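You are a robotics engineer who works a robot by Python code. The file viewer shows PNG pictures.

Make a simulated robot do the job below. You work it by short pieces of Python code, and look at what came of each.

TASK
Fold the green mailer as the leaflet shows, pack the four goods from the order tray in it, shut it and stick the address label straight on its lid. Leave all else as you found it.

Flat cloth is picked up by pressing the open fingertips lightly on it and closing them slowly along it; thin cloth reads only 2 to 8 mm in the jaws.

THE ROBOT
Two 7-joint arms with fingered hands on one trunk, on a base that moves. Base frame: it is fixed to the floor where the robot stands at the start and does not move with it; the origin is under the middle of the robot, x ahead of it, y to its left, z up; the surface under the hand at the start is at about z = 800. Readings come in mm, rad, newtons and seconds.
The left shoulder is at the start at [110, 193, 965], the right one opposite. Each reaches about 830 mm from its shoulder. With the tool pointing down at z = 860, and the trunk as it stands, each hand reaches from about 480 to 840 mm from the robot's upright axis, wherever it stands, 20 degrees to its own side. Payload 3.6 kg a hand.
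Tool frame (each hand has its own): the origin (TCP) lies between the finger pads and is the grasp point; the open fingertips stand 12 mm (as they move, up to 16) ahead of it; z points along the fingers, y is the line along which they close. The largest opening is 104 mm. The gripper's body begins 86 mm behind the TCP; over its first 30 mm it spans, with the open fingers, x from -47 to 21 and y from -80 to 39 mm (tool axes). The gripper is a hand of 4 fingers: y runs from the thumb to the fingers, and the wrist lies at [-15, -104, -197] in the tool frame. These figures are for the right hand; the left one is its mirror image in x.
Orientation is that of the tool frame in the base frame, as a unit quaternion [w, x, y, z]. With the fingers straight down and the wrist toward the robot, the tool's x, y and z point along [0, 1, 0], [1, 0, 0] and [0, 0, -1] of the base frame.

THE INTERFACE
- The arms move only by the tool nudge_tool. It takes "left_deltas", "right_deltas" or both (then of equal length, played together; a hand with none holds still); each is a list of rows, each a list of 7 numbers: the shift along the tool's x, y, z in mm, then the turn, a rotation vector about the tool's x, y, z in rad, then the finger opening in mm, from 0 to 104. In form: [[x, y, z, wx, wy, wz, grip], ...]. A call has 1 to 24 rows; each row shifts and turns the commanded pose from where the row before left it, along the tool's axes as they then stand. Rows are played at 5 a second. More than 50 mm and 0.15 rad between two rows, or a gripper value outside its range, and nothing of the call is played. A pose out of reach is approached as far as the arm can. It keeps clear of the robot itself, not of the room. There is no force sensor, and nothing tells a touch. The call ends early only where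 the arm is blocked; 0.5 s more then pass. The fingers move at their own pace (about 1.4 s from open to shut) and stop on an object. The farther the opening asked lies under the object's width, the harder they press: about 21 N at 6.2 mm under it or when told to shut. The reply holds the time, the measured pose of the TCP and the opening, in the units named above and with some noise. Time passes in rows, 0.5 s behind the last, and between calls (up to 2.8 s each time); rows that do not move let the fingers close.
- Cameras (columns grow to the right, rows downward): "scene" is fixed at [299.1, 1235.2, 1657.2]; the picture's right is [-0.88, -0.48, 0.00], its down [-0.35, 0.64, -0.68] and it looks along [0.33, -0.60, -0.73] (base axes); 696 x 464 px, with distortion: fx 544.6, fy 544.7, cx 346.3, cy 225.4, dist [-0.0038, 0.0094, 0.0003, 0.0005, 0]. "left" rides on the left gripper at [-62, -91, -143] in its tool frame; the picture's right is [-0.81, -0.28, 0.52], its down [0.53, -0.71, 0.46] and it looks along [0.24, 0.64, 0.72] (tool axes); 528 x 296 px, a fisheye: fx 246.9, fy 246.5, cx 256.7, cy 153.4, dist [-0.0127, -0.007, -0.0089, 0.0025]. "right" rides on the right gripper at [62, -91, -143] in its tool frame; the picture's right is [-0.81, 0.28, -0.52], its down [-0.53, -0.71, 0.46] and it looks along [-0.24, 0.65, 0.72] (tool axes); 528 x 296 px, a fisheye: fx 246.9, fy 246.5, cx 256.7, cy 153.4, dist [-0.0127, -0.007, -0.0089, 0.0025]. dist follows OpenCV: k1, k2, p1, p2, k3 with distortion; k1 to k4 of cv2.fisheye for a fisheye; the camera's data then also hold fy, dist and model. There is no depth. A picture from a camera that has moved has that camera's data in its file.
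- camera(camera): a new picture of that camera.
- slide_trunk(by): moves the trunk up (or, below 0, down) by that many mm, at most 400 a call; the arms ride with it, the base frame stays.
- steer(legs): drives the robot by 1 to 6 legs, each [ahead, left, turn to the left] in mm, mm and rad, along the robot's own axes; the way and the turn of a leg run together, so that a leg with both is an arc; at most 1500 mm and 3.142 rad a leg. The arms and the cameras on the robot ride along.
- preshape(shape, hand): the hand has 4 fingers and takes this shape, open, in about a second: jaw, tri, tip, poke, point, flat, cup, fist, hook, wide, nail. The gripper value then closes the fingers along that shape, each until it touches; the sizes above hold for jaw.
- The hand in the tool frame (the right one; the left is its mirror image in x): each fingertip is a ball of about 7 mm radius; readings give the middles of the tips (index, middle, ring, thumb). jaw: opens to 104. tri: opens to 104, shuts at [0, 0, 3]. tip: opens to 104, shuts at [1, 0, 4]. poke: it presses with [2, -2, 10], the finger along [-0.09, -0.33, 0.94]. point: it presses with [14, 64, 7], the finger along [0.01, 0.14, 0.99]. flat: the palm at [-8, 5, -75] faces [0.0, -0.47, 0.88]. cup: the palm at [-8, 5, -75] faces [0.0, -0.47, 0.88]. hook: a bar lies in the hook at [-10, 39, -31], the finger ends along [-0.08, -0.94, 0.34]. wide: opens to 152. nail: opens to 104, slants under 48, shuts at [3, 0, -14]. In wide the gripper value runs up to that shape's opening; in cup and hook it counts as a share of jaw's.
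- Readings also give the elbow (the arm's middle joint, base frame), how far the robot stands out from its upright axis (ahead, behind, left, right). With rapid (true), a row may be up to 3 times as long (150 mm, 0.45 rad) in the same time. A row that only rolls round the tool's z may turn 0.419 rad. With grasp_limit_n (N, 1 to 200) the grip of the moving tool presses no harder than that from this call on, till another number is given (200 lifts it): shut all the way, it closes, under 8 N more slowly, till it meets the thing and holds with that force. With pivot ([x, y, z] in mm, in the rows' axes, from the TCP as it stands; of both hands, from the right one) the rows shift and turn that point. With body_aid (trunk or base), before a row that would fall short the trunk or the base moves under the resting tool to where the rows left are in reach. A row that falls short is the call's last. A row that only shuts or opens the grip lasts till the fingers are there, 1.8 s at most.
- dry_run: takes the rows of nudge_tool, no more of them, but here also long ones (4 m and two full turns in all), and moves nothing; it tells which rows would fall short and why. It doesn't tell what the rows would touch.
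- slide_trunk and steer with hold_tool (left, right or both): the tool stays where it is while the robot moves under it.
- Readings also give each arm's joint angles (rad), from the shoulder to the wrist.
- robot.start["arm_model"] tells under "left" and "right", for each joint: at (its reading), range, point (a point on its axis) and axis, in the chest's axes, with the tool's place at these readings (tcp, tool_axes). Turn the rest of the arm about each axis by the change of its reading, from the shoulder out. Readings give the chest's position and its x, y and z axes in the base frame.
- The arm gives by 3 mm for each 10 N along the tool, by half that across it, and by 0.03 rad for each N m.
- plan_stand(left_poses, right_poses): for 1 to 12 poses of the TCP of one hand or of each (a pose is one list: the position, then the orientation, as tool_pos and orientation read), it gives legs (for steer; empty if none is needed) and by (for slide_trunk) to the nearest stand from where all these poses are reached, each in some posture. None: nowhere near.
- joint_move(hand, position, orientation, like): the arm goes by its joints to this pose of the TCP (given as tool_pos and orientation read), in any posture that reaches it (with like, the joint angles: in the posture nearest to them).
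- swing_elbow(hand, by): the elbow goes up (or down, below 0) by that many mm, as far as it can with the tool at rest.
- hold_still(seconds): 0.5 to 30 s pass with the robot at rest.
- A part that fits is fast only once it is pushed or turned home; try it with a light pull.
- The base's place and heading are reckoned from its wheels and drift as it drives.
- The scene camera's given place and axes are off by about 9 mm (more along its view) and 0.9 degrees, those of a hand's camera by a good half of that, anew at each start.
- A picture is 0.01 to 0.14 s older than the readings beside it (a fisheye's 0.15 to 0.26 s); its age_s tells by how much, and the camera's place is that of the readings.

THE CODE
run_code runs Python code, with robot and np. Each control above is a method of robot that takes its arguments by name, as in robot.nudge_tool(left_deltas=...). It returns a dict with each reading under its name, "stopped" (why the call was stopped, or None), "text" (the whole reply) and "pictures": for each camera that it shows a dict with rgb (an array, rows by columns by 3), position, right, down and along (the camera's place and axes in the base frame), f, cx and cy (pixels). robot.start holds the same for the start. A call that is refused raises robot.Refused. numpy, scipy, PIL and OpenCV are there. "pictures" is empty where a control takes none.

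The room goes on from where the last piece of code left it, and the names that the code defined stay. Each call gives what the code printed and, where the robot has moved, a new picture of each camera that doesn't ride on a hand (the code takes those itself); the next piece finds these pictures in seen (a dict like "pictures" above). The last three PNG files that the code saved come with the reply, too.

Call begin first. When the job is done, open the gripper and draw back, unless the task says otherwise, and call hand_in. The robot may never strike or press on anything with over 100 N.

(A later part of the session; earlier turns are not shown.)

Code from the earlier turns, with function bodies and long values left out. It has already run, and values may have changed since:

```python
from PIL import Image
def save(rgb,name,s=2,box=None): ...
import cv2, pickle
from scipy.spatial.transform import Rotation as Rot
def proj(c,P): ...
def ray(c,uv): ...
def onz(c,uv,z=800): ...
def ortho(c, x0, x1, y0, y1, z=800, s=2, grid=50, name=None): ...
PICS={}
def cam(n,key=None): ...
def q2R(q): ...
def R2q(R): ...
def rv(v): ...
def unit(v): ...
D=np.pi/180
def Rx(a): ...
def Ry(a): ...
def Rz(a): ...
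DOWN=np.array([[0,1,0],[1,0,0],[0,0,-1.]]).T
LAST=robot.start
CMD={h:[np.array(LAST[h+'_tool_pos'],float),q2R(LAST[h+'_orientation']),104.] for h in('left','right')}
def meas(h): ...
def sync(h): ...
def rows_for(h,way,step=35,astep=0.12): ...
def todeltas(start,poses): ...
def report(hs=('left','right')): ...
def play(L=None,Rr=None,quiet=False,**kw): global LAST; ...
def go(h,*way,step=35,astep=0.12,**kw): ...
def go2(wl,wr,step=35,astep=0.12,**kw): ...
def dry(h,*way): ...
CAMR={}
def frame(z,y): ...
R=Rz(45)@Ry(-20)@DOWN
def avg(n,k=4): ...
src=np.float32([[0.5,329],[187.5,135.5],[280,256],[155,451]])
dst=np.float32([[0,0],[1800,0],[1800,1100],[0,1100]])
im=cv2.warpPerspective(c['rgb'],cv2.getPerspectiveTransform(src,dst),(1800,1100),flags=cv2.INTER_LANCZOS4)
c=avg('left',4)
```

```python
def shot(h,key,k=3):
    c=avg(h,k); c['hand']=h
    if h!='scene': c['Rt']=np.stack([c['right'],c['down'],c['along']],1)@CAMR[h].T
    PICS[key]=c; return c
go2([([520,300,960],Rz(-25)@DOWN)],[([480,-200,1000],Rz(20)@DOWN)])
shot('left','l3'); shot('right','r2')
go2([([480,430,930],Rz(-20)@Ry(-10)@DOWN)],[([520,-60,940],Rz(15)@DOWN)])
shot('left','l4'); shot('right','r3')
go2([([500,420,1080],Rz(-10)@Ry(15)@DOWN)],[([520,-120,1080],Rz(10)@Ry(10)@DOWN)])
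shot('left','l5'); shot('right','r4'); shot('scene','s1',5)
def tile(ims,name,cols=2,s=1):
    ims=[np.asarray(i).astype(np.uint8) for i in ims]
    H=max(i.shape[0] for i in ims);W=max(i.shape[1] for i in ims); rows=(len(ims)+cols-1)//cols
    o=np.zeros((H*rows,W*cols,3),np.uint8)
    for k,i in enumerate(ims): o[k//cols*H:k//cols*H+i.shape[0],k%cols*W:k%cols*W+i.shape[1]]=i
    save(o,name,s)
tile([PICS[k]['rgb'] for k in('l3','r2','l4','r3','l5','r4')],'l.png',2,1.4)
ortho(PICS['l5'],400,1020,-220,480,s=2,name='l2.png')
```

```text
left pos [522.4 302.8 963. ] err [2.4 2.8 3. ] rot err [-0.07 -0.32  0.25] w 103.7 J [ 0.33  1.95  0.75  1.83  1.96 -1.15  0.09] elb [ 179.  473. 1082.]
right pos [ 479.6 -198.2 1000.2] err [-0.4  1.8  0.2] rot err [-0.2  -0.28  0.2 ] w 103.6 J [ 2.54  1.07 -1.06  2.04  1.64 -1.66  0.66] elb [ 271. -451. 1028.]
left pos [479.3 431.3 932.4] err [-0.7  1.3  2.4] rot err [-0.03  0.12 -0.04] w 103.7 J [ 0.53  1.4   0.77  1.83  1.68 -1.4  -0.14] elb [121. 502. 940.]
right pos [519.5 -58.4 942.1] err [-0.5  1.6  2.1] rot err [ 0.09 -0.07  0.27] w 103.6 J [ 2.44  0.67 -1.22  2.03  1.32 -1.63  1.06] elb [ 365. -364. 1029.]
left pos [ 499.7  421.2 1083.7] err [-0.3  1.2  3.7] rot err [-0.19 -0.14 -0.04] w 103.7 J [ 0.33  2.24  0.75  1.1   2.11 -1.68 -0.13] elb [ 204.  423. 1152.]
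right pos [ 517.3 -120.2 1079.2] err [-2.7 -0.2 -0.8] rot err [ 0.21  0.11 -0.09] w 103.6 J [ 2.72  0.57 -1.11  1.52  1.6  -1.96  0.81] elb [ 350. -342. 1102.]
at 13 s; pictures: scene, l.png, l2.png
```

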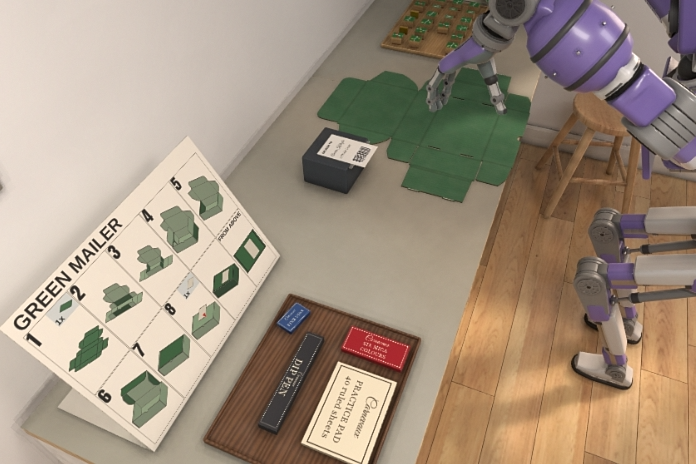

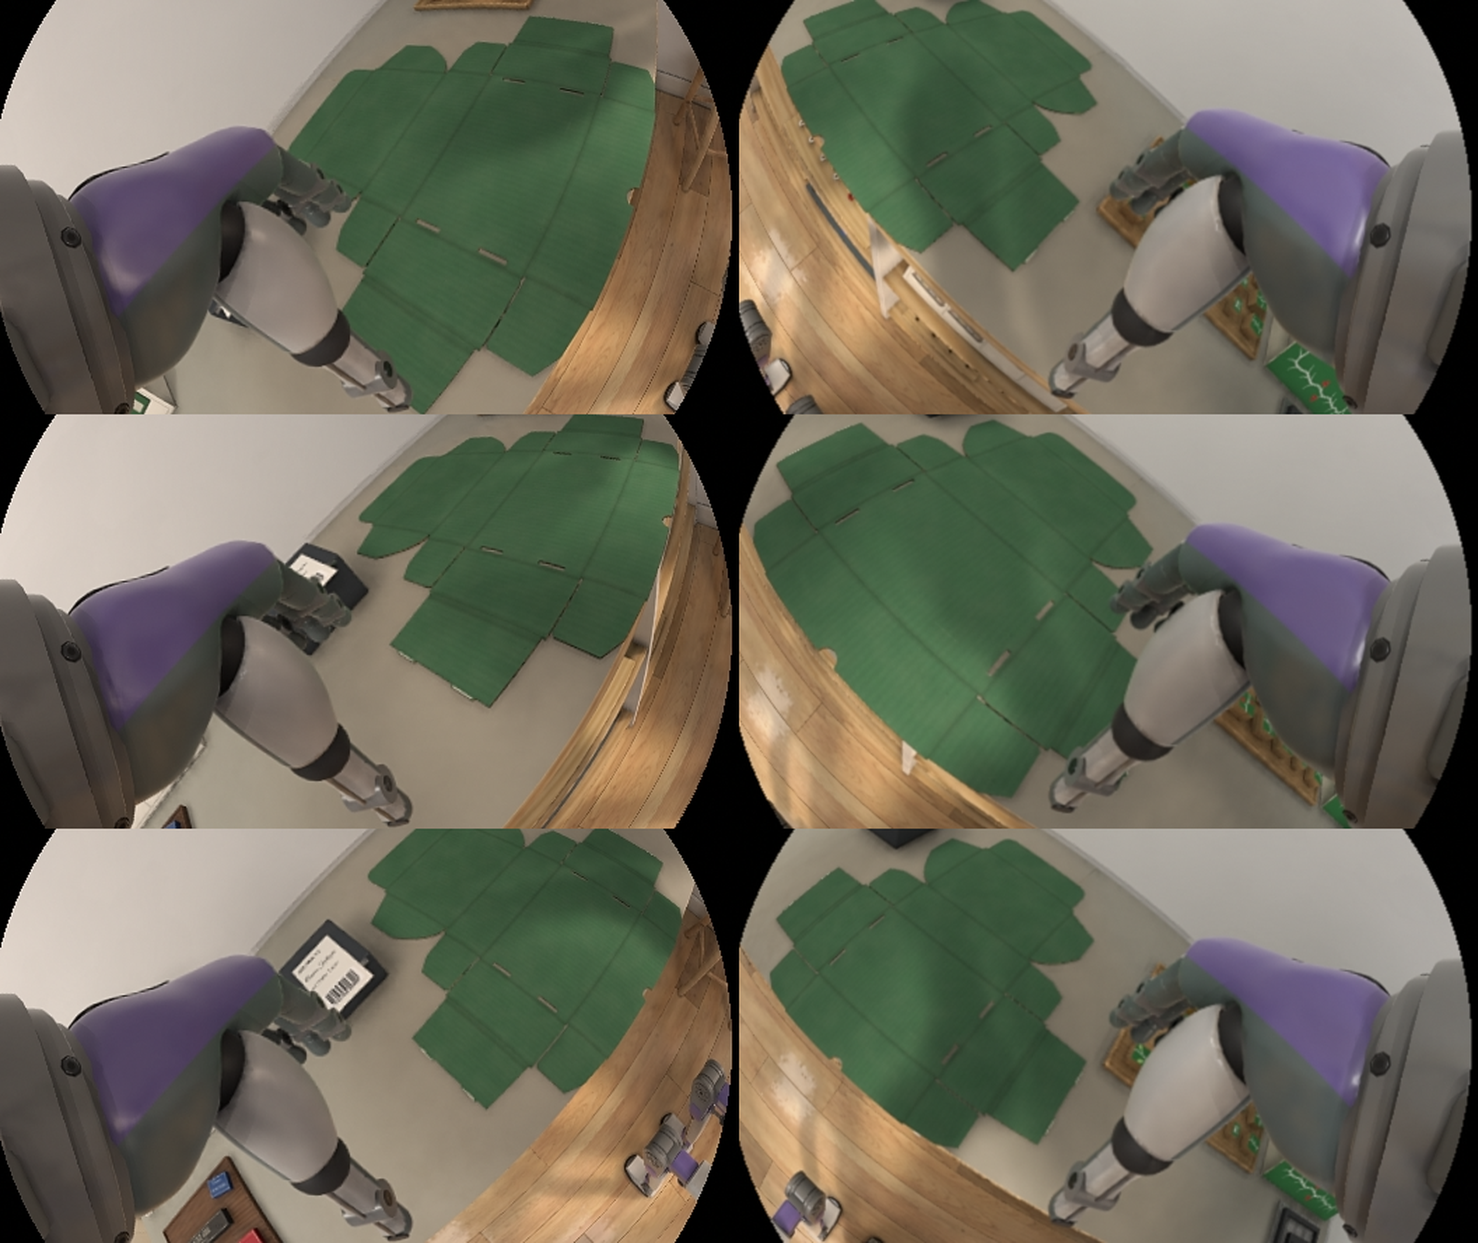

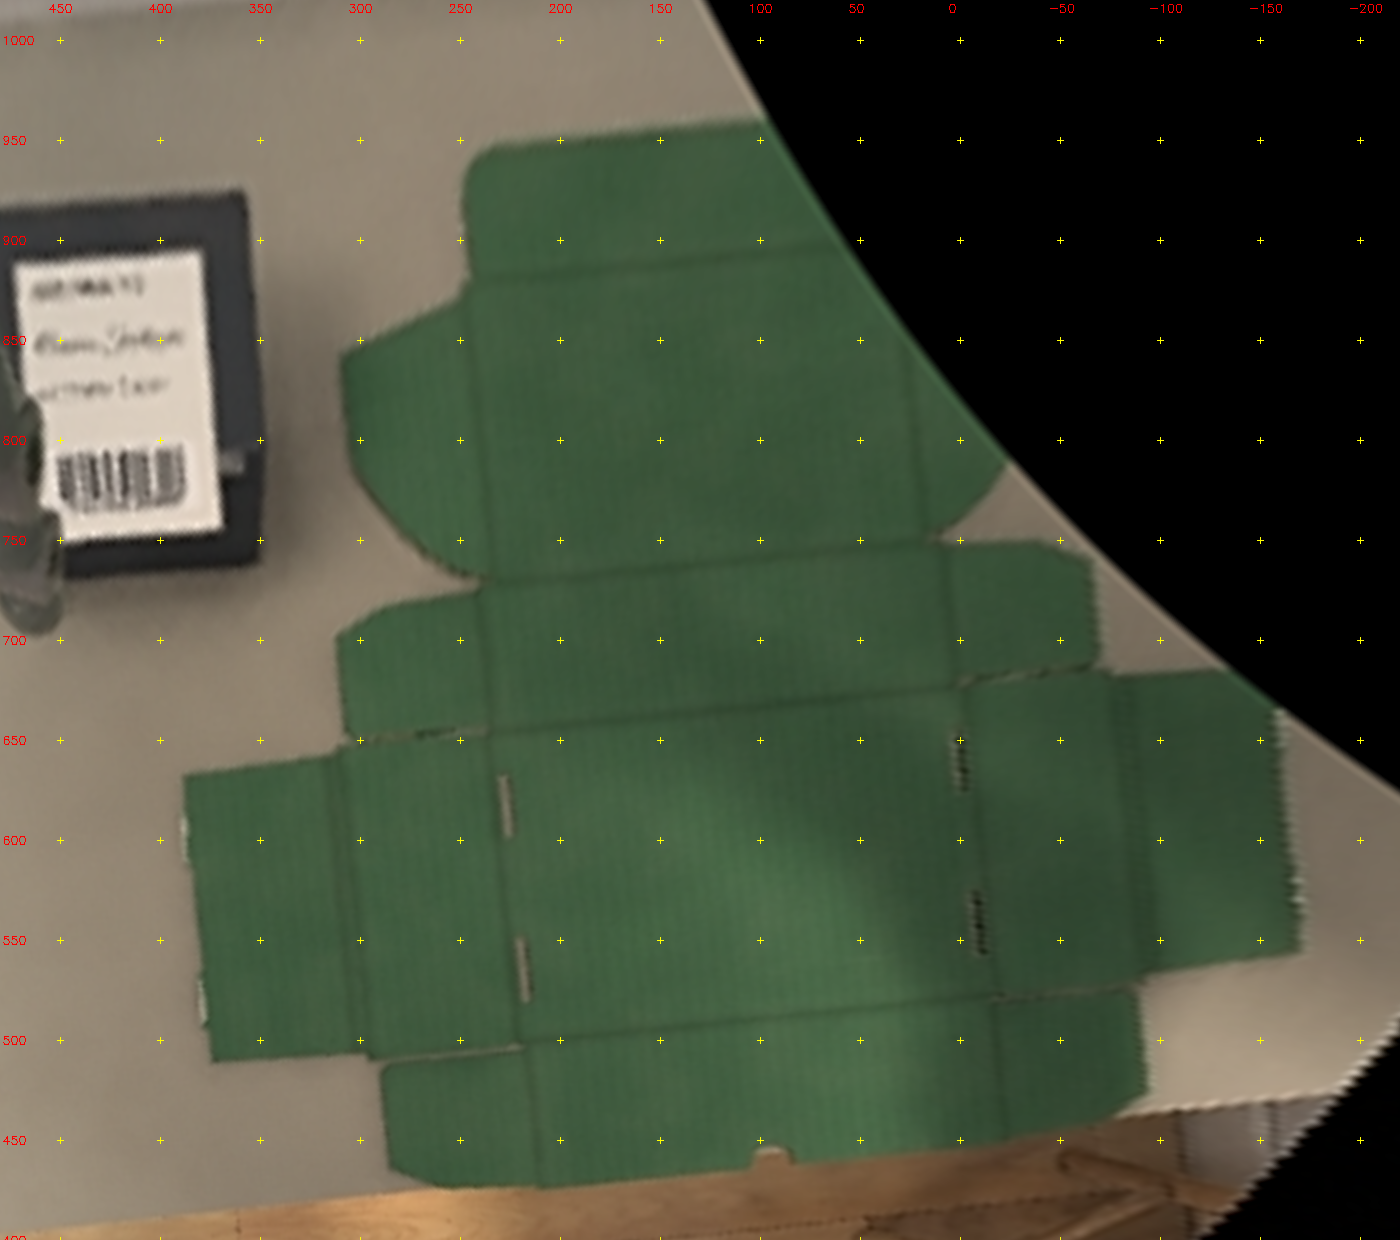

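```python
from scipy.optimize import least_squares
for k in('l0','l1','l2'): PICS[k]['hand']='left'
for k in('r0','r1'): PICS[k]['hand']='right'
PICS['s0']['hand']='scene'
def green(im):
    f=im.astype(np.float32); return np.clip(((f[...,1]-f[...,0])/(f.sum(-1)+30)+0.02)*8,0,1)
F0=np.array([(632,388),(490,374),(617,227),(535,218),(638,0),(558,-10),(688,-157),(545,-170),(702,312),(843,309),(728,245),(750,8),(943,243),(877,247),(437,285),(490,295),(528,-92),(740,-66),(876,-45),(965,35),(443,94)],float)
views=['l0','l1','l2','l3','l4','l5','r0','r1','r2','r3','r4','s0']
def patch(c,x,y,h,z=800): return green(ortho(c,x-h,x+h,y-h,y+h,z=z,s=2,grid=0))
def handmask(c,P):
    uv=proj(c,P)
    W,H=c['rgb'].shape[1],c['rgb'].shape[0]
    return np.all((uv[:,0]>2)&(uv[:,0]<W-2)&(uv[:,1]>2)&(uv[:,1]<H-2))
obs=[]
for j,(x,y) in enumerate(F0):
    ref='l2' if j in(18,19) else 'l0'
    T=patch(PICS[ref],x,y,20)
    for v in views:
        c=PICS[v]
        if v=='s0': ox,oy=0,-28
        elif v[0]=='r': ox,oy=10,7
        else: ox,oy=0,0
        S=patch(c,x+ox,y+oy,36)
        m=cv2.matchTemplate(S,T,cv2.TM_CCOEFF_NORMED); i0,j0=np.unravel_index(m.argmax(),m.shape)
        px=x+ox+16-i0/2; py=y+oy+16-j0/2
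        ok=handmask(c,[[px+a,py+b,800] for a in(-20,20) for b in(-20,20)])
        if m.max()>(0.75 if j in(2,3,4,5) else 0.93) and ok and 0<i0<m.shape[0]-1 and 0<j0<m.shape[1]-1:
            obs.append((j,v,proj(c,[px,py,800])[0]))
print(len(obs),[sum(o[0]==j for o in obs) for j in range(len(F0))],[sum(o[1]==v for o in obs) for v in views])
def corr(c,par):
    A=np.stack([c['right'],c['down'],c['along']],1); A=Rot.from_matrix(A).as_matrix()
    d=dict(c); A2=A@rv(par[3:6]); d['position']=c['position']+A@par[:3]; d['right'],d['down'],d['along']=A2.T; return d
HI={'left':0,'right':1,'scene':2}
def res(x):
    cal=x[:18].reshape(3,6); pv=x[18:18+6*len(views)].reshape(-1,6); P=x[18+6*len(views):].reshape(-1,3)
    cc={v:corr(PICS[v],cal[HI[PICS[v]['hand']]]+pv[i]) for i,v in enumerate(views)}
    r=[(proj(cc[v],P[j])[0]-uv)/0.5 for j,v,uv in obs]
    pr=[cal[:2,:3].ravel()/3.5,cal[:2,3:].ravel()/0.007,cal[2,:3]/9,cal[2,3:]/0.012,pv[:,:3].ravel()/0.4,pv[:,3:].ravel()/0.0015,(P[:,2]-P[:,2].mean())/1.5]
    return np.concatenate(r+pr)
x0=np.concatenate([np.zeros(18+6*len(views)),np.c_[F0,np.full(len(F0),800)].ravel()])
sol=least_squares(res,x0,loss='soft_l1',x_scale='jac',max_nfev=40)
CAL=sol.x[:18].reshape(3,6); FP=sol.x[18+6*len(views):].reshape(-1,3)
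print(CAL[:,:3],CAL[:,3:]/D); print(FP); r=res(sol.x)[:2*len(obs)]*0.5; print(np.sqrt((r**2).mean()),np.abs(r).max())
```

```text
197 [8, 8, 12, 10, 10, 8, 7, 6, 11, 7, 11, 11, 11, 11, 8, 10, 8, 9, 10, 11, 10] [21, 9, 13, 16, 17, 17, 20, 14, 18, 15, 19, 18]
[[ 3.   -4.3   4.14]
 [ 2.88  6.26  1.83]
 [-4.82  3.03  4.54]] [[ 0.29 -0.03  0.3 ]
 [-0.43 -0.07 -0.05]
 [-0.18 -0.33  0.85]]
[[ 634.4   382.54  802.15]
 [ 493.06  369.67  802.24]
 [ 617.66  223.    802.17]
 [ 536.61  214.74  802.3 ]
 [ 637.39   -1.38  802.07]
 [ 557.63  -10.71  802.17]
 [ 685.41 -156.52  802.37]
 [ 542.99 -168.38  802.15]
 [ 703.41  306.73  802.26]
 [ 844.23  303.2   802.2 ]
 [ 728.25  239.96  802.51]
 [ 749.01    4.84  801.61]
 [ 942.79  236.71  802.11]
 [ 877.95  240.51  801.56]
 [ 439.55  281.97  802.35]
 [ 492.27  291.55  802.48]
 [ 526.83  -91.58  802.08]
 [ 737.81  -67.78  802.27]
 [ 875.04  -43.22  802.68]
 [ 962.75   34.98  803.11]
 [ 443.86   93.42  803.09]]
0.22379704424436916 2.2828303862353323
at 13 s; pictures: none, as the robot has not moved
```

```python
RAW=dict(PICS)
def shot(h,key=None,k=2):
    c=avg(h,k); c=corr(c,CAL[HI[h]]); c['hand']=h
    if key: PICS[key]=c
    return c
for v in views: PICS[v]=corr(RAW[v],CAL[HI[RAW[v]['hand']]]+sol.x[18:18+6*len(views)].reshape(-1,6)[views.index(v)])
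O=FP[2:6].mean(0); O[2]=802.2
dv=(FP[0]+FP[1])/2-(FP[6]+FP[7])/2; yaw=np.degrees(np.arctan2(-dv[0],dv[1])); print(O,yaw)
BOX={'o':O.copy(),'yaw':yaw}
def B(u,v,w=0): return BOX['o']+Rz(BOX['yaw'])@np.array([u,v,w],float)
def Binv(p): return (np.asarray(p,float)-BOX['o'])@Rz(BOX['yaw'])
def bortho(c,u0,u1,v0,v1,w=0,s=2,grid=50,name=None):
    d=dict(c); Rb=Rz(BOX['yaw']); d['position']=Binv(c['position'])
    for k in('right','down','along'): d[k]=c[k]@Rb
    return ortho(d,u0,u1,v0,v1,z=w,s=s,grid=grid,name=name)
print(Binv(FP))
bortho(PICS['l3'],-180,400,-300,300,s=2.5,name='l.png')
bortho(PICS['l2'],0,420,-250,350,s=2.5,name='l2.png')
```

```text
[587.32 106.41 802.2 ] 5.353989727280628
[[  72.63  270.53   -0.05]
 [ -69.29  270.9     0.04]
 [  41.08  113.25   -0.03]
 [ -40.38  112.58    0.1 ]
 [  39.79 -111.99   -0.13]
 [ -40.49 -113.84   -0.03]
 [  73.13 -270.94    0.17]
 [ -69.78 -269.46   -0.05]
 [ 134.27  188.61    0.06]
 [ 274.15  171.96   -0.  ]
 [ 152.78  119.82    0.31]
 [ 151.5  -116.21   -0.59]
 [ 366.08   96.56   -0.09]
 [ 301.87  106.4    -0.64]
 [-130.75  188.58    0.15]
 [ -77.37  193.2     0.28]
 [ -78.71 -191.49   -0.12]
 [ 133.58 -187.48    0.07]
 [ 272.5  -175.83    0.48]
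 [ 367.12 -106.15    0.91]
 [-144.05    0.45    0.89]]
at 13 s; pictures: l.png, l2.png
```

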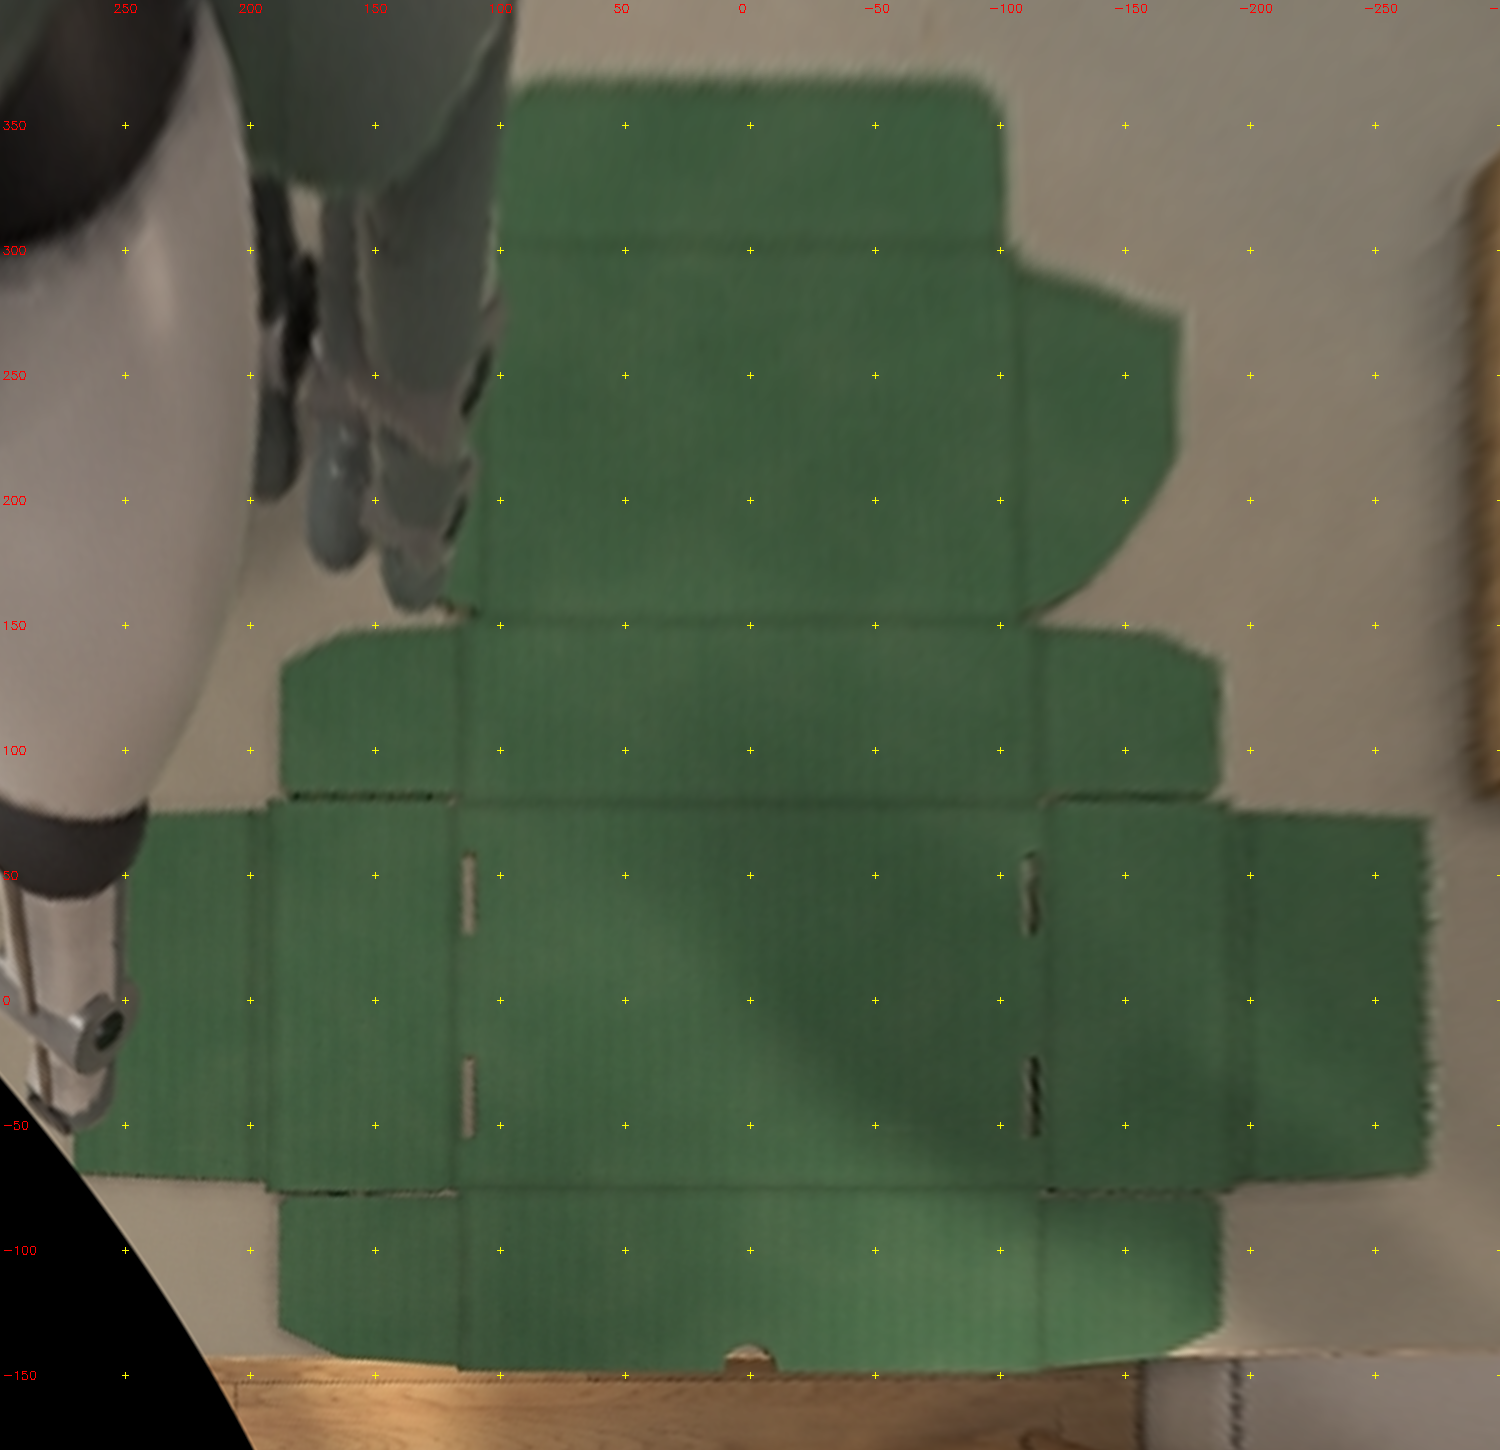

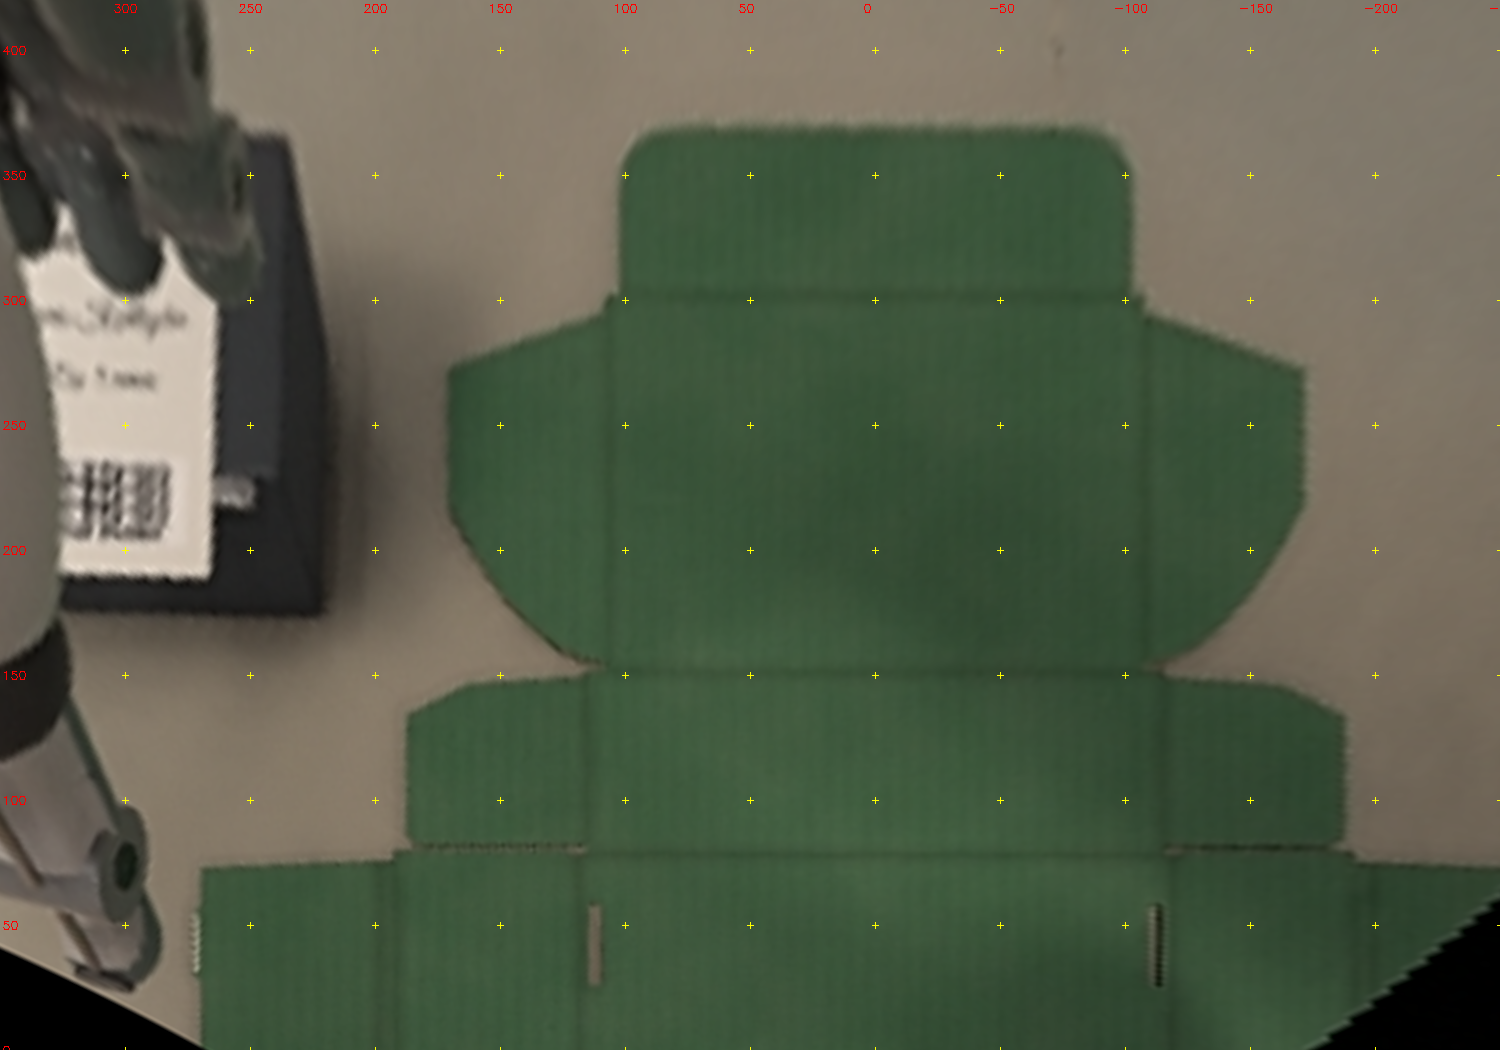

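```python
BOX['o']=B(1.5,0,0); BOX0={'o':BOX['o'].copy(),'yaw':BOX['yaw']}
def shape(h,s):
    global LAST
    LAST=robot.preshape(shape=s,hand=h); CMD[h][2]=152. if s=='wide' else 104.
    if LAST['stopped']: print(LAST['stopped'])
def grip(h,g,n=1,**kw): go(h,(None,None,g,n),quiet=True,**kw)
def tips(h):
    p,R=meas(h); return p+np.array(LAST[h+'_fingertips'])@R.T
go2([([520,300,930],Rz(-35)@Ry(-15)@DOWN)],[([570,40,930],DOWN)])
c=shot('left'); save(c['rgb'],'l.png',2.5)
```

```text
left pos [518.6 303.3 932.6] err [-1.4  3.3  2.6] rot err [-0.21 -0.18  0.19] w 103.7 J [ 0.35  1.66  0.73  1.96  1.93 -0.99 -0.15] elb [149. 500. 997.]
right pos [571.3  41.  930.3] err [1.3 1.  0.3] rot err [-0.08 -0.08 -0.  ] w 103.7 J [ 2.54  0.26 -1.37  1.65  1.22 -1.69  1.33] elb [ 408. -246. 1049.]
at 14 s; pictures: scene, l.png
```

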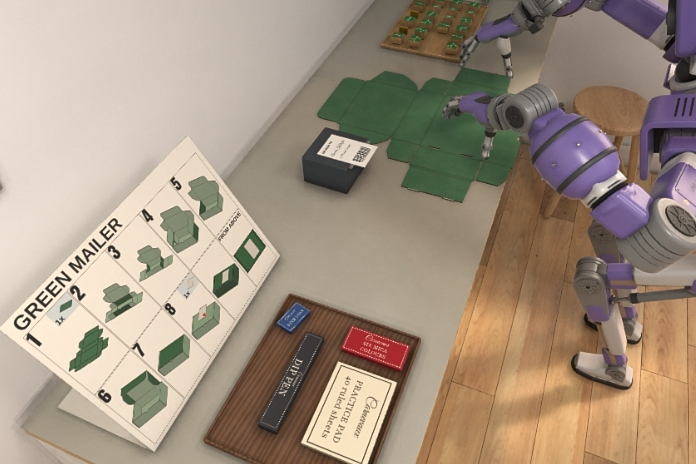

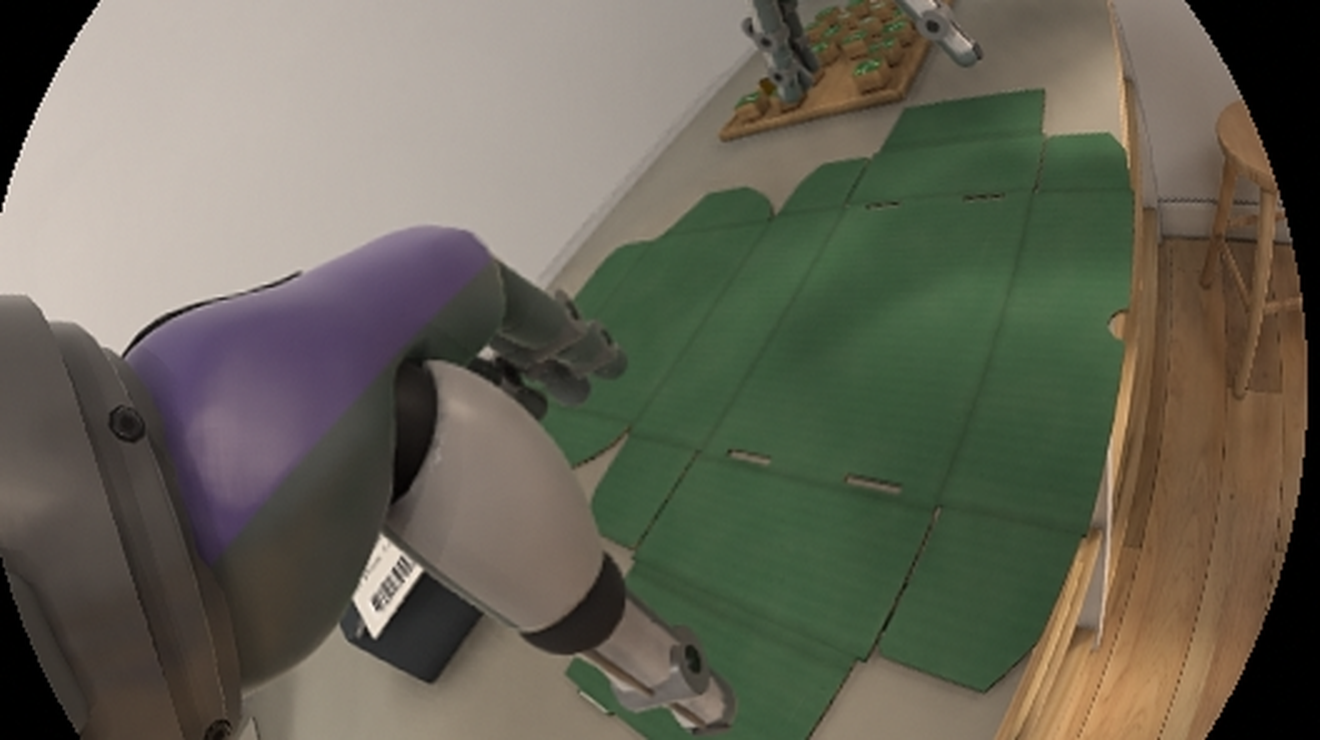

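```python
go('left',([560,290,950],Rz(-35)@Ry(-50)@DOWN))
def planeview(c,o,ex,ey,x0,x1,y0,y1,s=3,grid=20):
    xs=x0+np.arange(int((x1-x0)*s))/s; ys=y0+np.arange(int((y1-y0)*s))/s
    X,Y=np.meshgrid(xs,ys); P=o+X[...,None]*ex+Y[...,None]*ey
    uv=proj(c,P.reshape(-1,3)).reshape(len(ys),len(xs),2).astype(np.float32)
    im=cv2.remap(np.ascontiguousarray(c['rgb']).astype(np.uint8),uv[...,0],uv[...,1],cv2.INTER_CUBIC)
    if grid:
        for x in np.arange(np.ceil(x0/grid)*grid,x1,grid):
            for y in np.arange(np.ceil(y0/grid)*grid,y1,grid):
                cv2.drawMarker(im,(int(round((x-x0)*s)),int(round((y-y0)*s))),(255,255,0),cv2.MARKER_CROSS,5,1)
            cv2.putText(im,str(int(x)),(int((x-x0)*s)-10,10),0,0.35,(255,0,0),1)
        for y in np.arange(np.ceil(y0/grid)*grid,y1,grid): cv2.putText(im,str(int(y)),(0,int((y-y0)*s)+4),0,0.35,(255,0,0),1)
    return im
c=shot('left'); save(c['rgb'],'l.png',2.5)
```

```text
left pos [559.8 295.1 950.3] err [-0.2  5.1  0.3] rot err [-0.05  0.31  0.06] w 103.7 J [ 0.41  1.38  0.55  2.02  2.13 -0.43 -0.58] elb [123. 502. 912.]
at 16 s; pictures: scene, l.png
```

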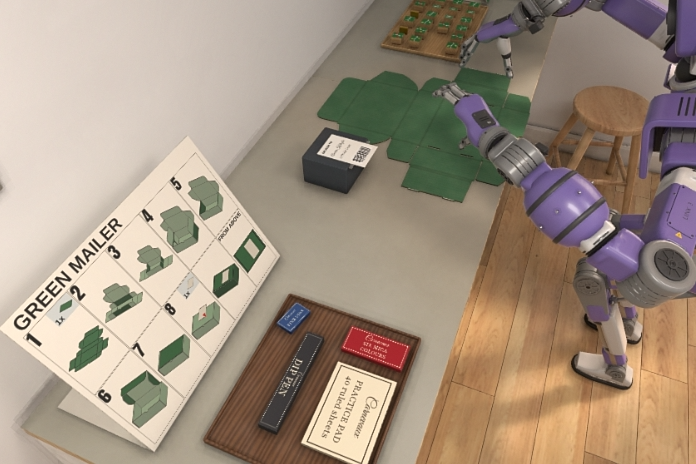

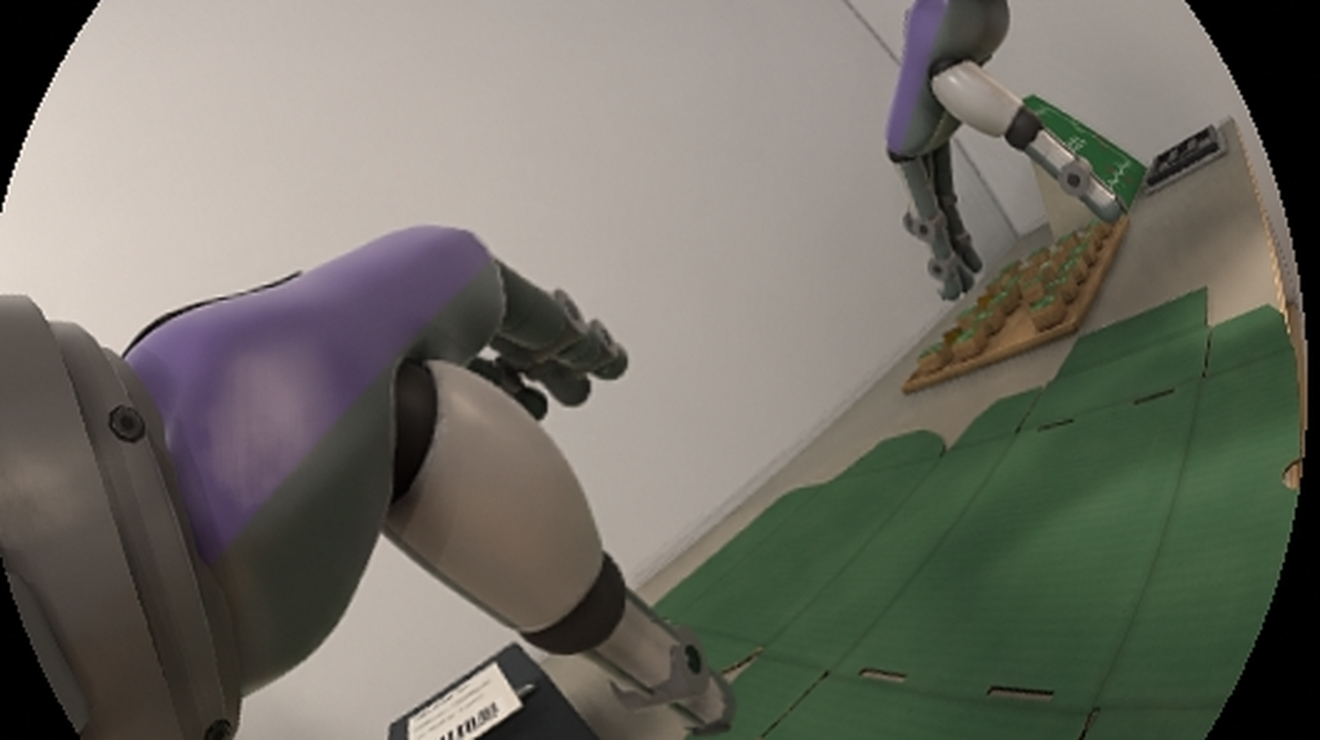

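```python
sync('left'); sync('right')
go('right',([570,90,890],DOWN))
ims=[]; SH={}
def rec(label):
    c=shot('left'); p,R=meas('right'); im=planeview(c,p+R[:,0]*5,R[:,1],R[:,2],-100,125,-160,30,s=2.2)
    cv2.putText(im,label,(30,40),0,0.7,(0,0,255),2); ims.append(im); SH[label]=np.array(LAST['right_fingertips']); print(label,LAST['right_width'],LAST['right_fingertips'])
rec('jaw104'); grip('right',50,3); rec('jaw50'); grip('right',0,3); rec('jaw0')
shape('right','nail'); rec('nail104'); grip('right',46,3); rec('nail46'); grip('right',30,3); rec('nail30'); grip('right',0,3); rec('nail0')
shape('right','tip'); grip('right',0,3); rec('tip0')
shape('right','poke'); rec('poke')
tile(ims,'l.png',3); ims=[]
shape('right','point'); rec('point'); shape('right','flat'); rec('flat'); shape('right','hook'); rec('hook'); shape('right','fist'); rec('fist'); shape('right','wide'); rec('wide');shape('right','tri');grip('right',0,3); rec('tri0')
tile(ims,'l2.png',3)
shape('right','jaw')
```

```text
right pos [571.   88.8 893.7] err [ 1.  -1.2  3.7] rot err [-0.08  0.08  0.  ] w 103.7 J [ 2.48  0.13 -1.42  1.58  1.15 -1.67  1.4 ] elb [ 416. -205. 1033.]
jaw104 103.7 [[6.9, 58.1, 2.8], [-11.1, 58.8, 4.6], [-27.7, 58.6, -0.3], [0.6, -58.9, 1.7]]
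jaw50 49.0 [[6.1, 31.8, 3.4], [-10.5, 32.1, 3.0], [-26.7, 33.6, 0.0], [-0.1, -32.2, 3.1]]
jaw0 0.0 [[6.9, 3.2, 3.8], [-11.7, 1.3, 3.0], [-27.3, 3.9, -0.3], [-0.8, -3.4, 2.2]]
nail104 95.7 [[1.6, 55.5, 2.7], [-9.6, -6.2, -43.7], [-25.1, -7.9, -53.9], [-1.6, -54.9, 2.5]]
nail46 44.0 [[1.0, 29.6, -13.9], [-9.3, -3.4, -46.9], [-25.3, -7.8, -55.2], [1.1, -29.7, -14.2]]
nail30 30.5 [[2.3, 21.8, -14.6], [-9.3, -3.4, -46.9], [-25.3, -7.8, -55.2], [2.4, -23.2, -14.8]]
nail0 0.0 [[5.3, 3.6, -13.6], [-9.2, -4.4, -50.3], [-25.2, -7.1, -58.5], [2.2, -7.1, -16.1]]
tip0 0.0 [[1.8, 2.4, 4.0], [-8.9, -4.2, -48.2], [-25.2, -6.9, -55.8], [0.3, -8.3, 2.5]]
poke 0.0 [[1.7, 5.8, 5.4], [-8.9, -2.8, -41.6], [-24.8, -7.9, -51.1], [11.6, 0.2, -38.3]]
point 0.0 [[13.1, 66.4, -2.1], [-9.9, -8.2, -52.3], [-25.2, -10.4, -57.7], [19.3, 33.9, -27.8]]
flat 95.7 [[11.2, 94.5, -21.2], [-11.7, 97.9, -11.4], [-31.7, 87.2, -14.7], [40.6, 55.6, -47.0]]
hook 40.0 [[8.2, 34.4, -15.9], [-10.3, 38.9, -8.8], [-27.8, 35.0, -13.0], [48.4, 48.3, -42.3]]
fist 0.0 [[4.6, -5.3, -56.0], [-8.4, -7.0, -54.4], [-25.4, -10.0, -58.9], [22.3, 19.8, -18.3]]
wide 126.6 [[5.2, 75.9, -10.5], [-11.5, 78.0, -10.7], [-27.6, 72.6, -11.0], [3.2, -77.5, -9.3]]
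tri0 13.8 [[8.8, 43.3, 3.9], [-9.5, 4.1, 3.8], [-24.7, -6.7, -55.1], [1.0, -5.0, 2.5]]
at 51 s; pictures: scene, l.png, l2.png
```

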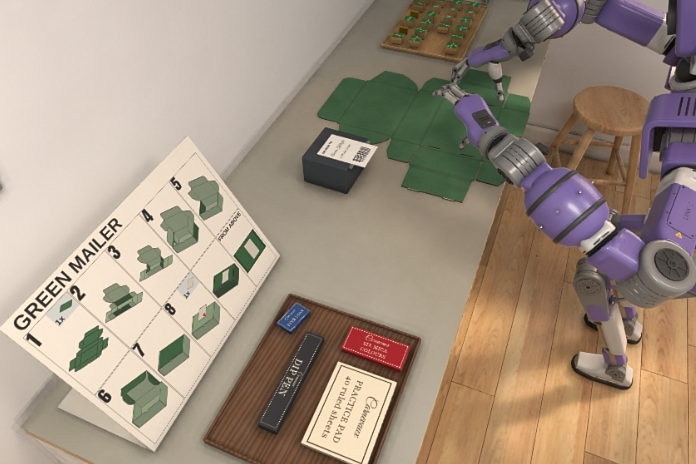

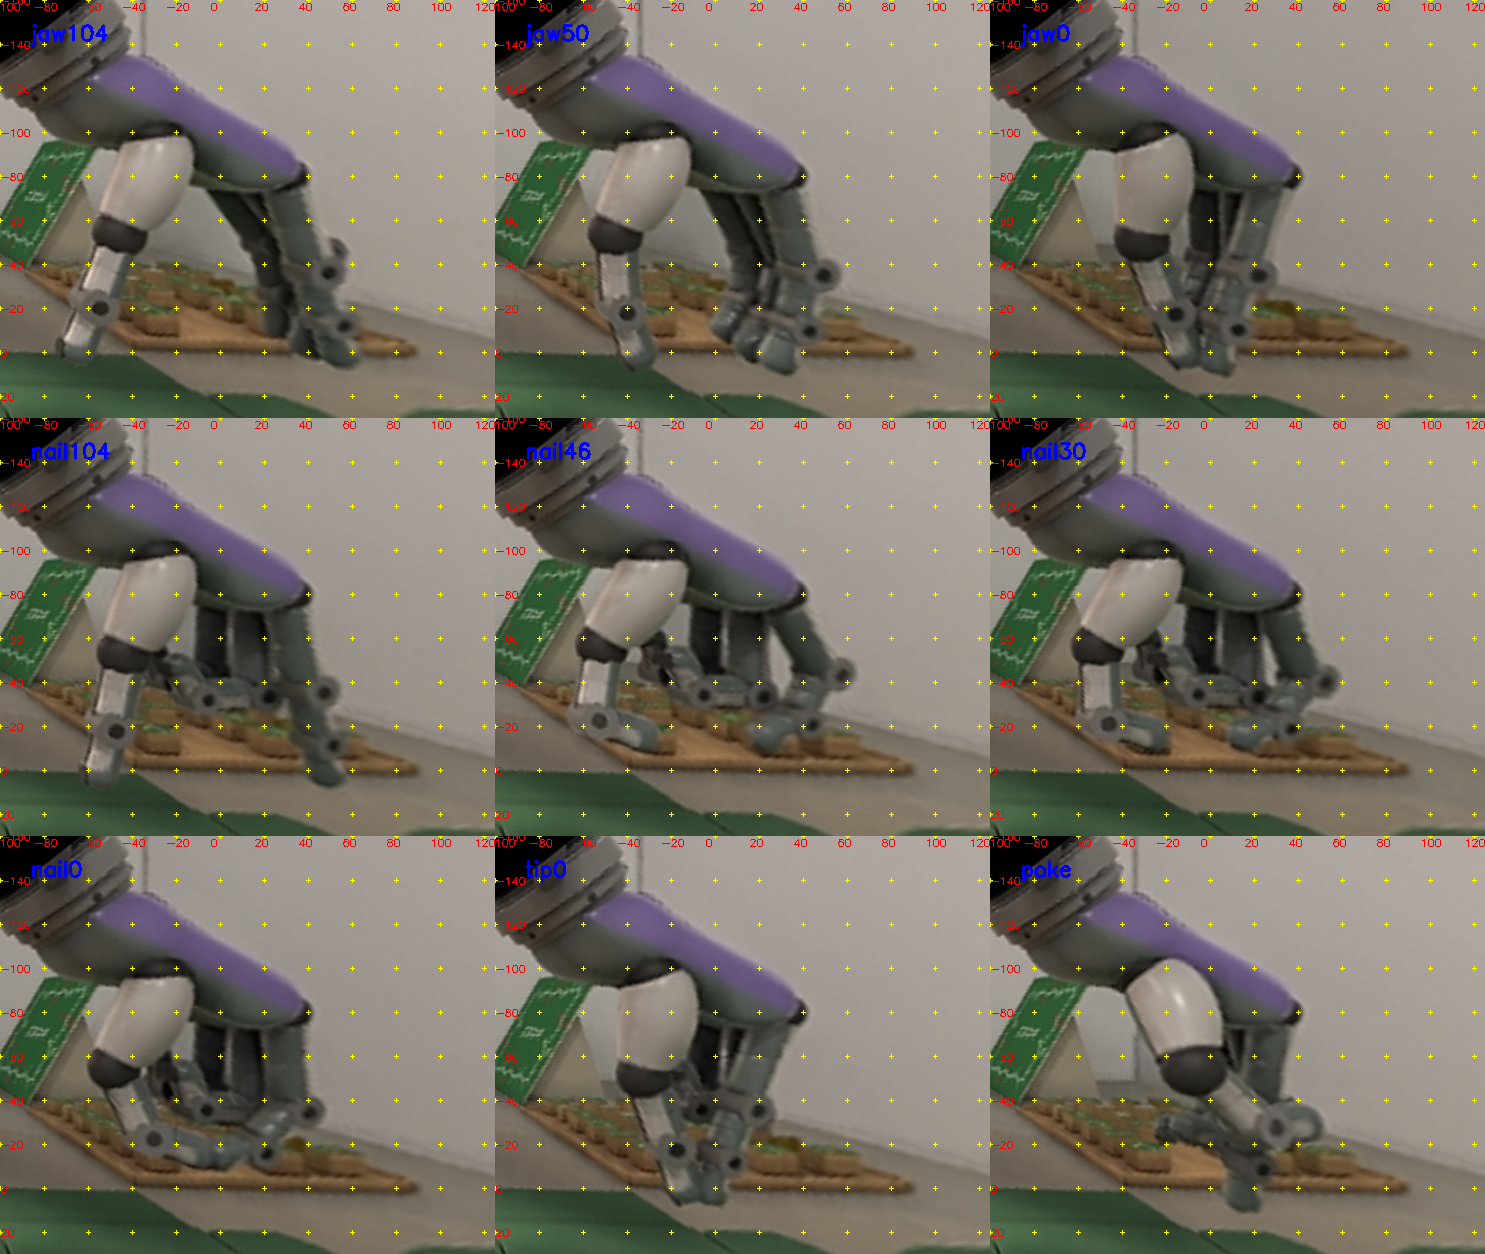

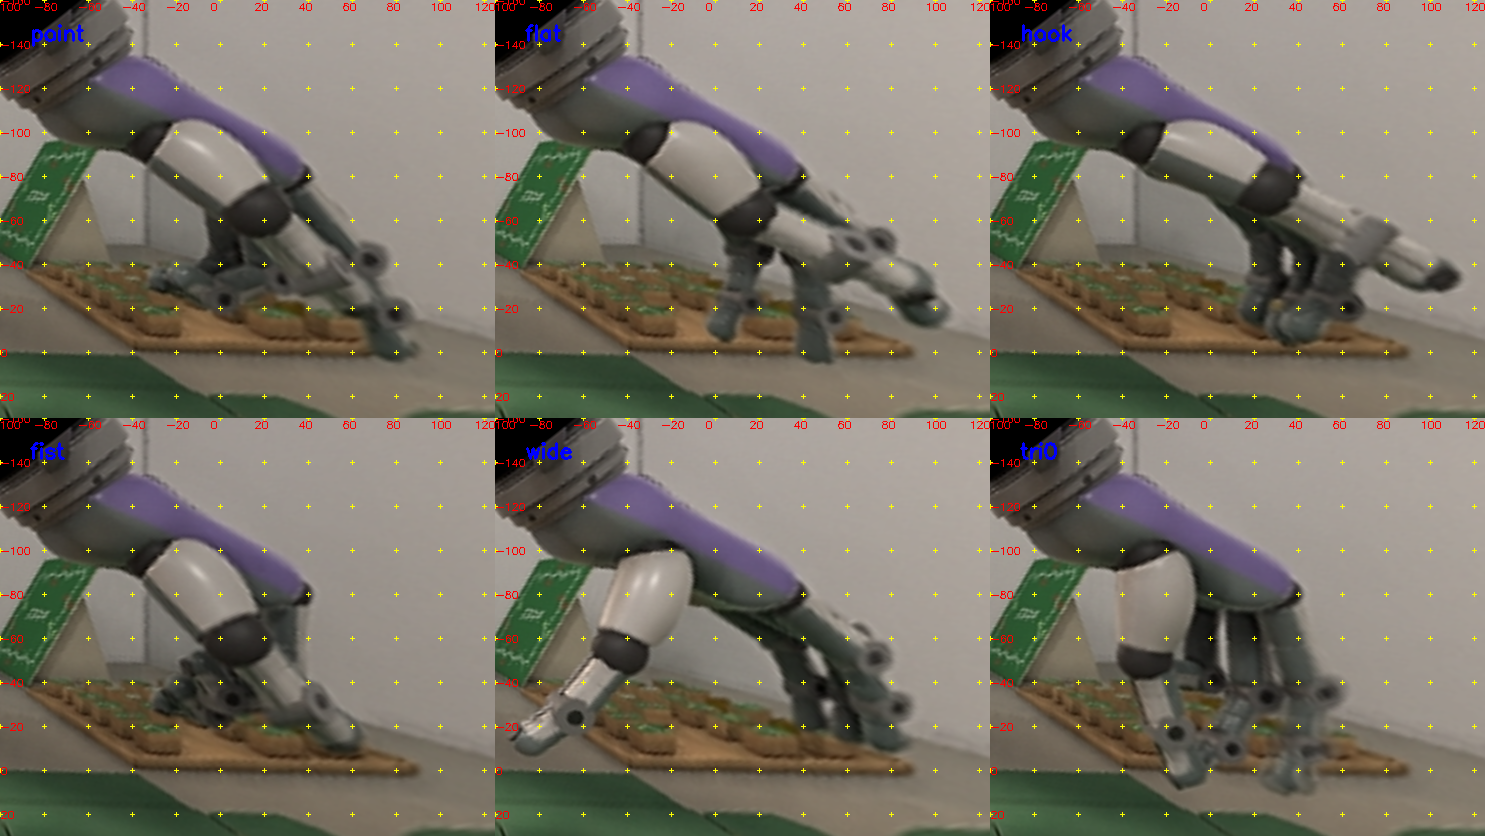

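```python
def mir(P): return [(u,-v) for u,v in P][::-1]
PAN={ # name:(parent, hinge point, hinge axis (positive folds up), outline in flat coords)
'base':(None,None,None,[(-77,-118),(77,-118),(77,118),(-77,118)]),
'front':('base',(-77,0),(0,1),[(-77,-116),(-77,116),(-149.5,116),(-149.5,-116)]),
'back':('base',(77,0),(0,-1),[(77,-116),(150,-116),(150,116),(77,116)]),
'lid':('back',(150,0),(0,-1),[(150,-108),(300.5,-108),(300.5,108),(150,108)]),
'tuck':('lid',(300.5,0),(0,-1),[(300.5,-102),(352,-102),(362,-98),(367.5,-88),(367.5,88),(362,98),(352,102),(300.5,102)])}
def both(n,par,hp,poly):
    PAN[n+'L']=(par.replace('*','L'),(0,hp),(1,0),poly); PAN[n+'R']=(par.replace('*','R'),(0,-hp),(-1,0),mir(poly))
both('earF','front',116,[(-79.5,116),(-79.5,183),(-83,188),(-132,188),(-143,165),(-147,116)])
both('earB','back',116,[(80.5,116),(148,116),(144.5,163),(132,188),(84,188),(80.5,183)])
both('dust','lid',108,[(153,108),(293,108),(271,171),(217,171),(190,157),(163,134)])
both('side','base',118,[(-77.5,118),(77.5,118),(77.5,192),(-77.5,192)])
both('spine','side*',192,[(-74,192),(74,192),(74,199),(-74,199)])
both('inner','spine*',199,[(-74,199),(74,199),(71.5,270),(-71.5,270)])
ANG={k:0. for k in PAN}
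def TF(n,A=None):
    A=A or ANG; par,hp,ax,_=PAN[n]
    if par is None: return np.eye(3),np.zeros(3)
    R0,t0=TF(par,A); h=np.array([hp[0],hp[1],-1.]); R=rv(np.array([ax[0],ax[1],0.])*A[n]*D)
    return R0@R,R0@(h-R@h)+t0
def PP(n,u,v,w=-1,A=None):
    R,t=TF(n,A); return B(*(R@np.array([u,v,w],float)+t))
def overlay(c,A=None,s=2.5,box=None,name=None,pts=None,only=None):
    im=Image.fromarray(np.asarray(c['rgb']).astype(np.uint8)); x0=y0=0
    if box: im=im.crop(box); x0,y0=box[:2]
    im=np.array(im.resize((int(im.width*s),int(im.height*s)),Image.LANCZOS))
    f=lambda P:(proj(c,P)-[x0,y0]+0.5)*s-0.5
    for n in (PAN if only is None else only):
        poly=PAN[n][3]; Q=np.array([PP(n,u,v,-1,A) for u,v in poly+poly[:1]])
        for a,b in zip(Q[:-1],Q[1:]):
            k=max(2,int(np.linalg.norm(b-a)/6))
            for q in f(np.linspace(a,b,k)):
                if abs(q).max()<5000: cv2.circle(im,(int(round(q[0])),int(round(q[1]))),1,(255,60,255),-1)
    if pts is not None:
        for q in f(pts):
            if abs(q).max()<5000: cv2.drawMarker(im,(int(round(q[0])),int(round(q[1]))),(255,255,0),cv2.MARKER_CROSS,9,1)
    if name: Image.fromarray(im).save(name)
    return im
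def RB(): return Rz(BOX['yaw'])
sync('left');sync('right')
go2([(B(20,110,120),RB()@Rz(-30)@DOWN,70)],[(B(-60,-160,130),RB()@Rz(25)@Ry(-15)@DOWN,104)])
sync('left');sync('right')
go('left',(B(20,50,25),RB()@Rz(-30)@DOWN,70))
print(LAST['left_fingertips'])
sync('left')
for w in(16,13,11,10,9,8,7):
    go('left',(B(20,50,w),RB()@Rz(-30)@DOWN),quiet=True); print(w,Binv(meas('left')[0]),LAST['left_width'],tips('left')[:,2])
overlay(shot('right'),name='r.png')
```

```text
left pos [599.9 213.8 925.4] err [ 1.43 -4.14  3.2 ] rot err [-0.   -0.   -0.17] w 70.8 J [ 0.12  2.33  0.69  1.71  2.06 -0.81  0.18] elb [ 255.  410. 1140.]
right pos [540.3 -56.3 929.1] err [-3.71  2.05 -3.1 ] rot err [-0.04 -0.25 -0.02] w 96.2 J [ 2.41  0.85 -1.27  2.16  1.21 -1.23  0.86] elb [ 337. -406. 1002.]
left pos [602.5 158.3 826.2] err [-1.56  0.1  -1.  ] rot err [ 0.03 -0.25 -0.1 ] w 70.8 J [-0.11  2.39  0.73  1.85  1.67 -0.62  0.58] elb [ 302.  390. 1111.]
[[-6.5, 42.2, 3.7], [11.0, 41.9, 3.7], [27.3, 43.1, 0.1], [-1.2, -42.6, 3.5]]
16 [21.79 51.54 14.8 ] 70.8 [813.49 813.48 817.08 813.31]
13 [19.95 49.1  12.1 ] 70.8 [810.71 810.72 814.34 810.68]
11 [21.22 48.68 12.3 ] 70.4 [810.99 810.98 814.58 810.81]
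10 [21.35 50.07 12.8 ] 69.4 [811.75 811.18 815.44 811.03]
9 [21.11 49.7  12.5 ] 69.1 [811.26 811.31 814.96 810.92]
8 [21.74 49.94 12.6 ] 69.2 [811.55 810.78 815.24 810.83]
7 [21.25 50.08 12.9 ] 62.8 [811.43 812.01 815.09 812.57]
at 65 s; pictures: scene, r.png
```

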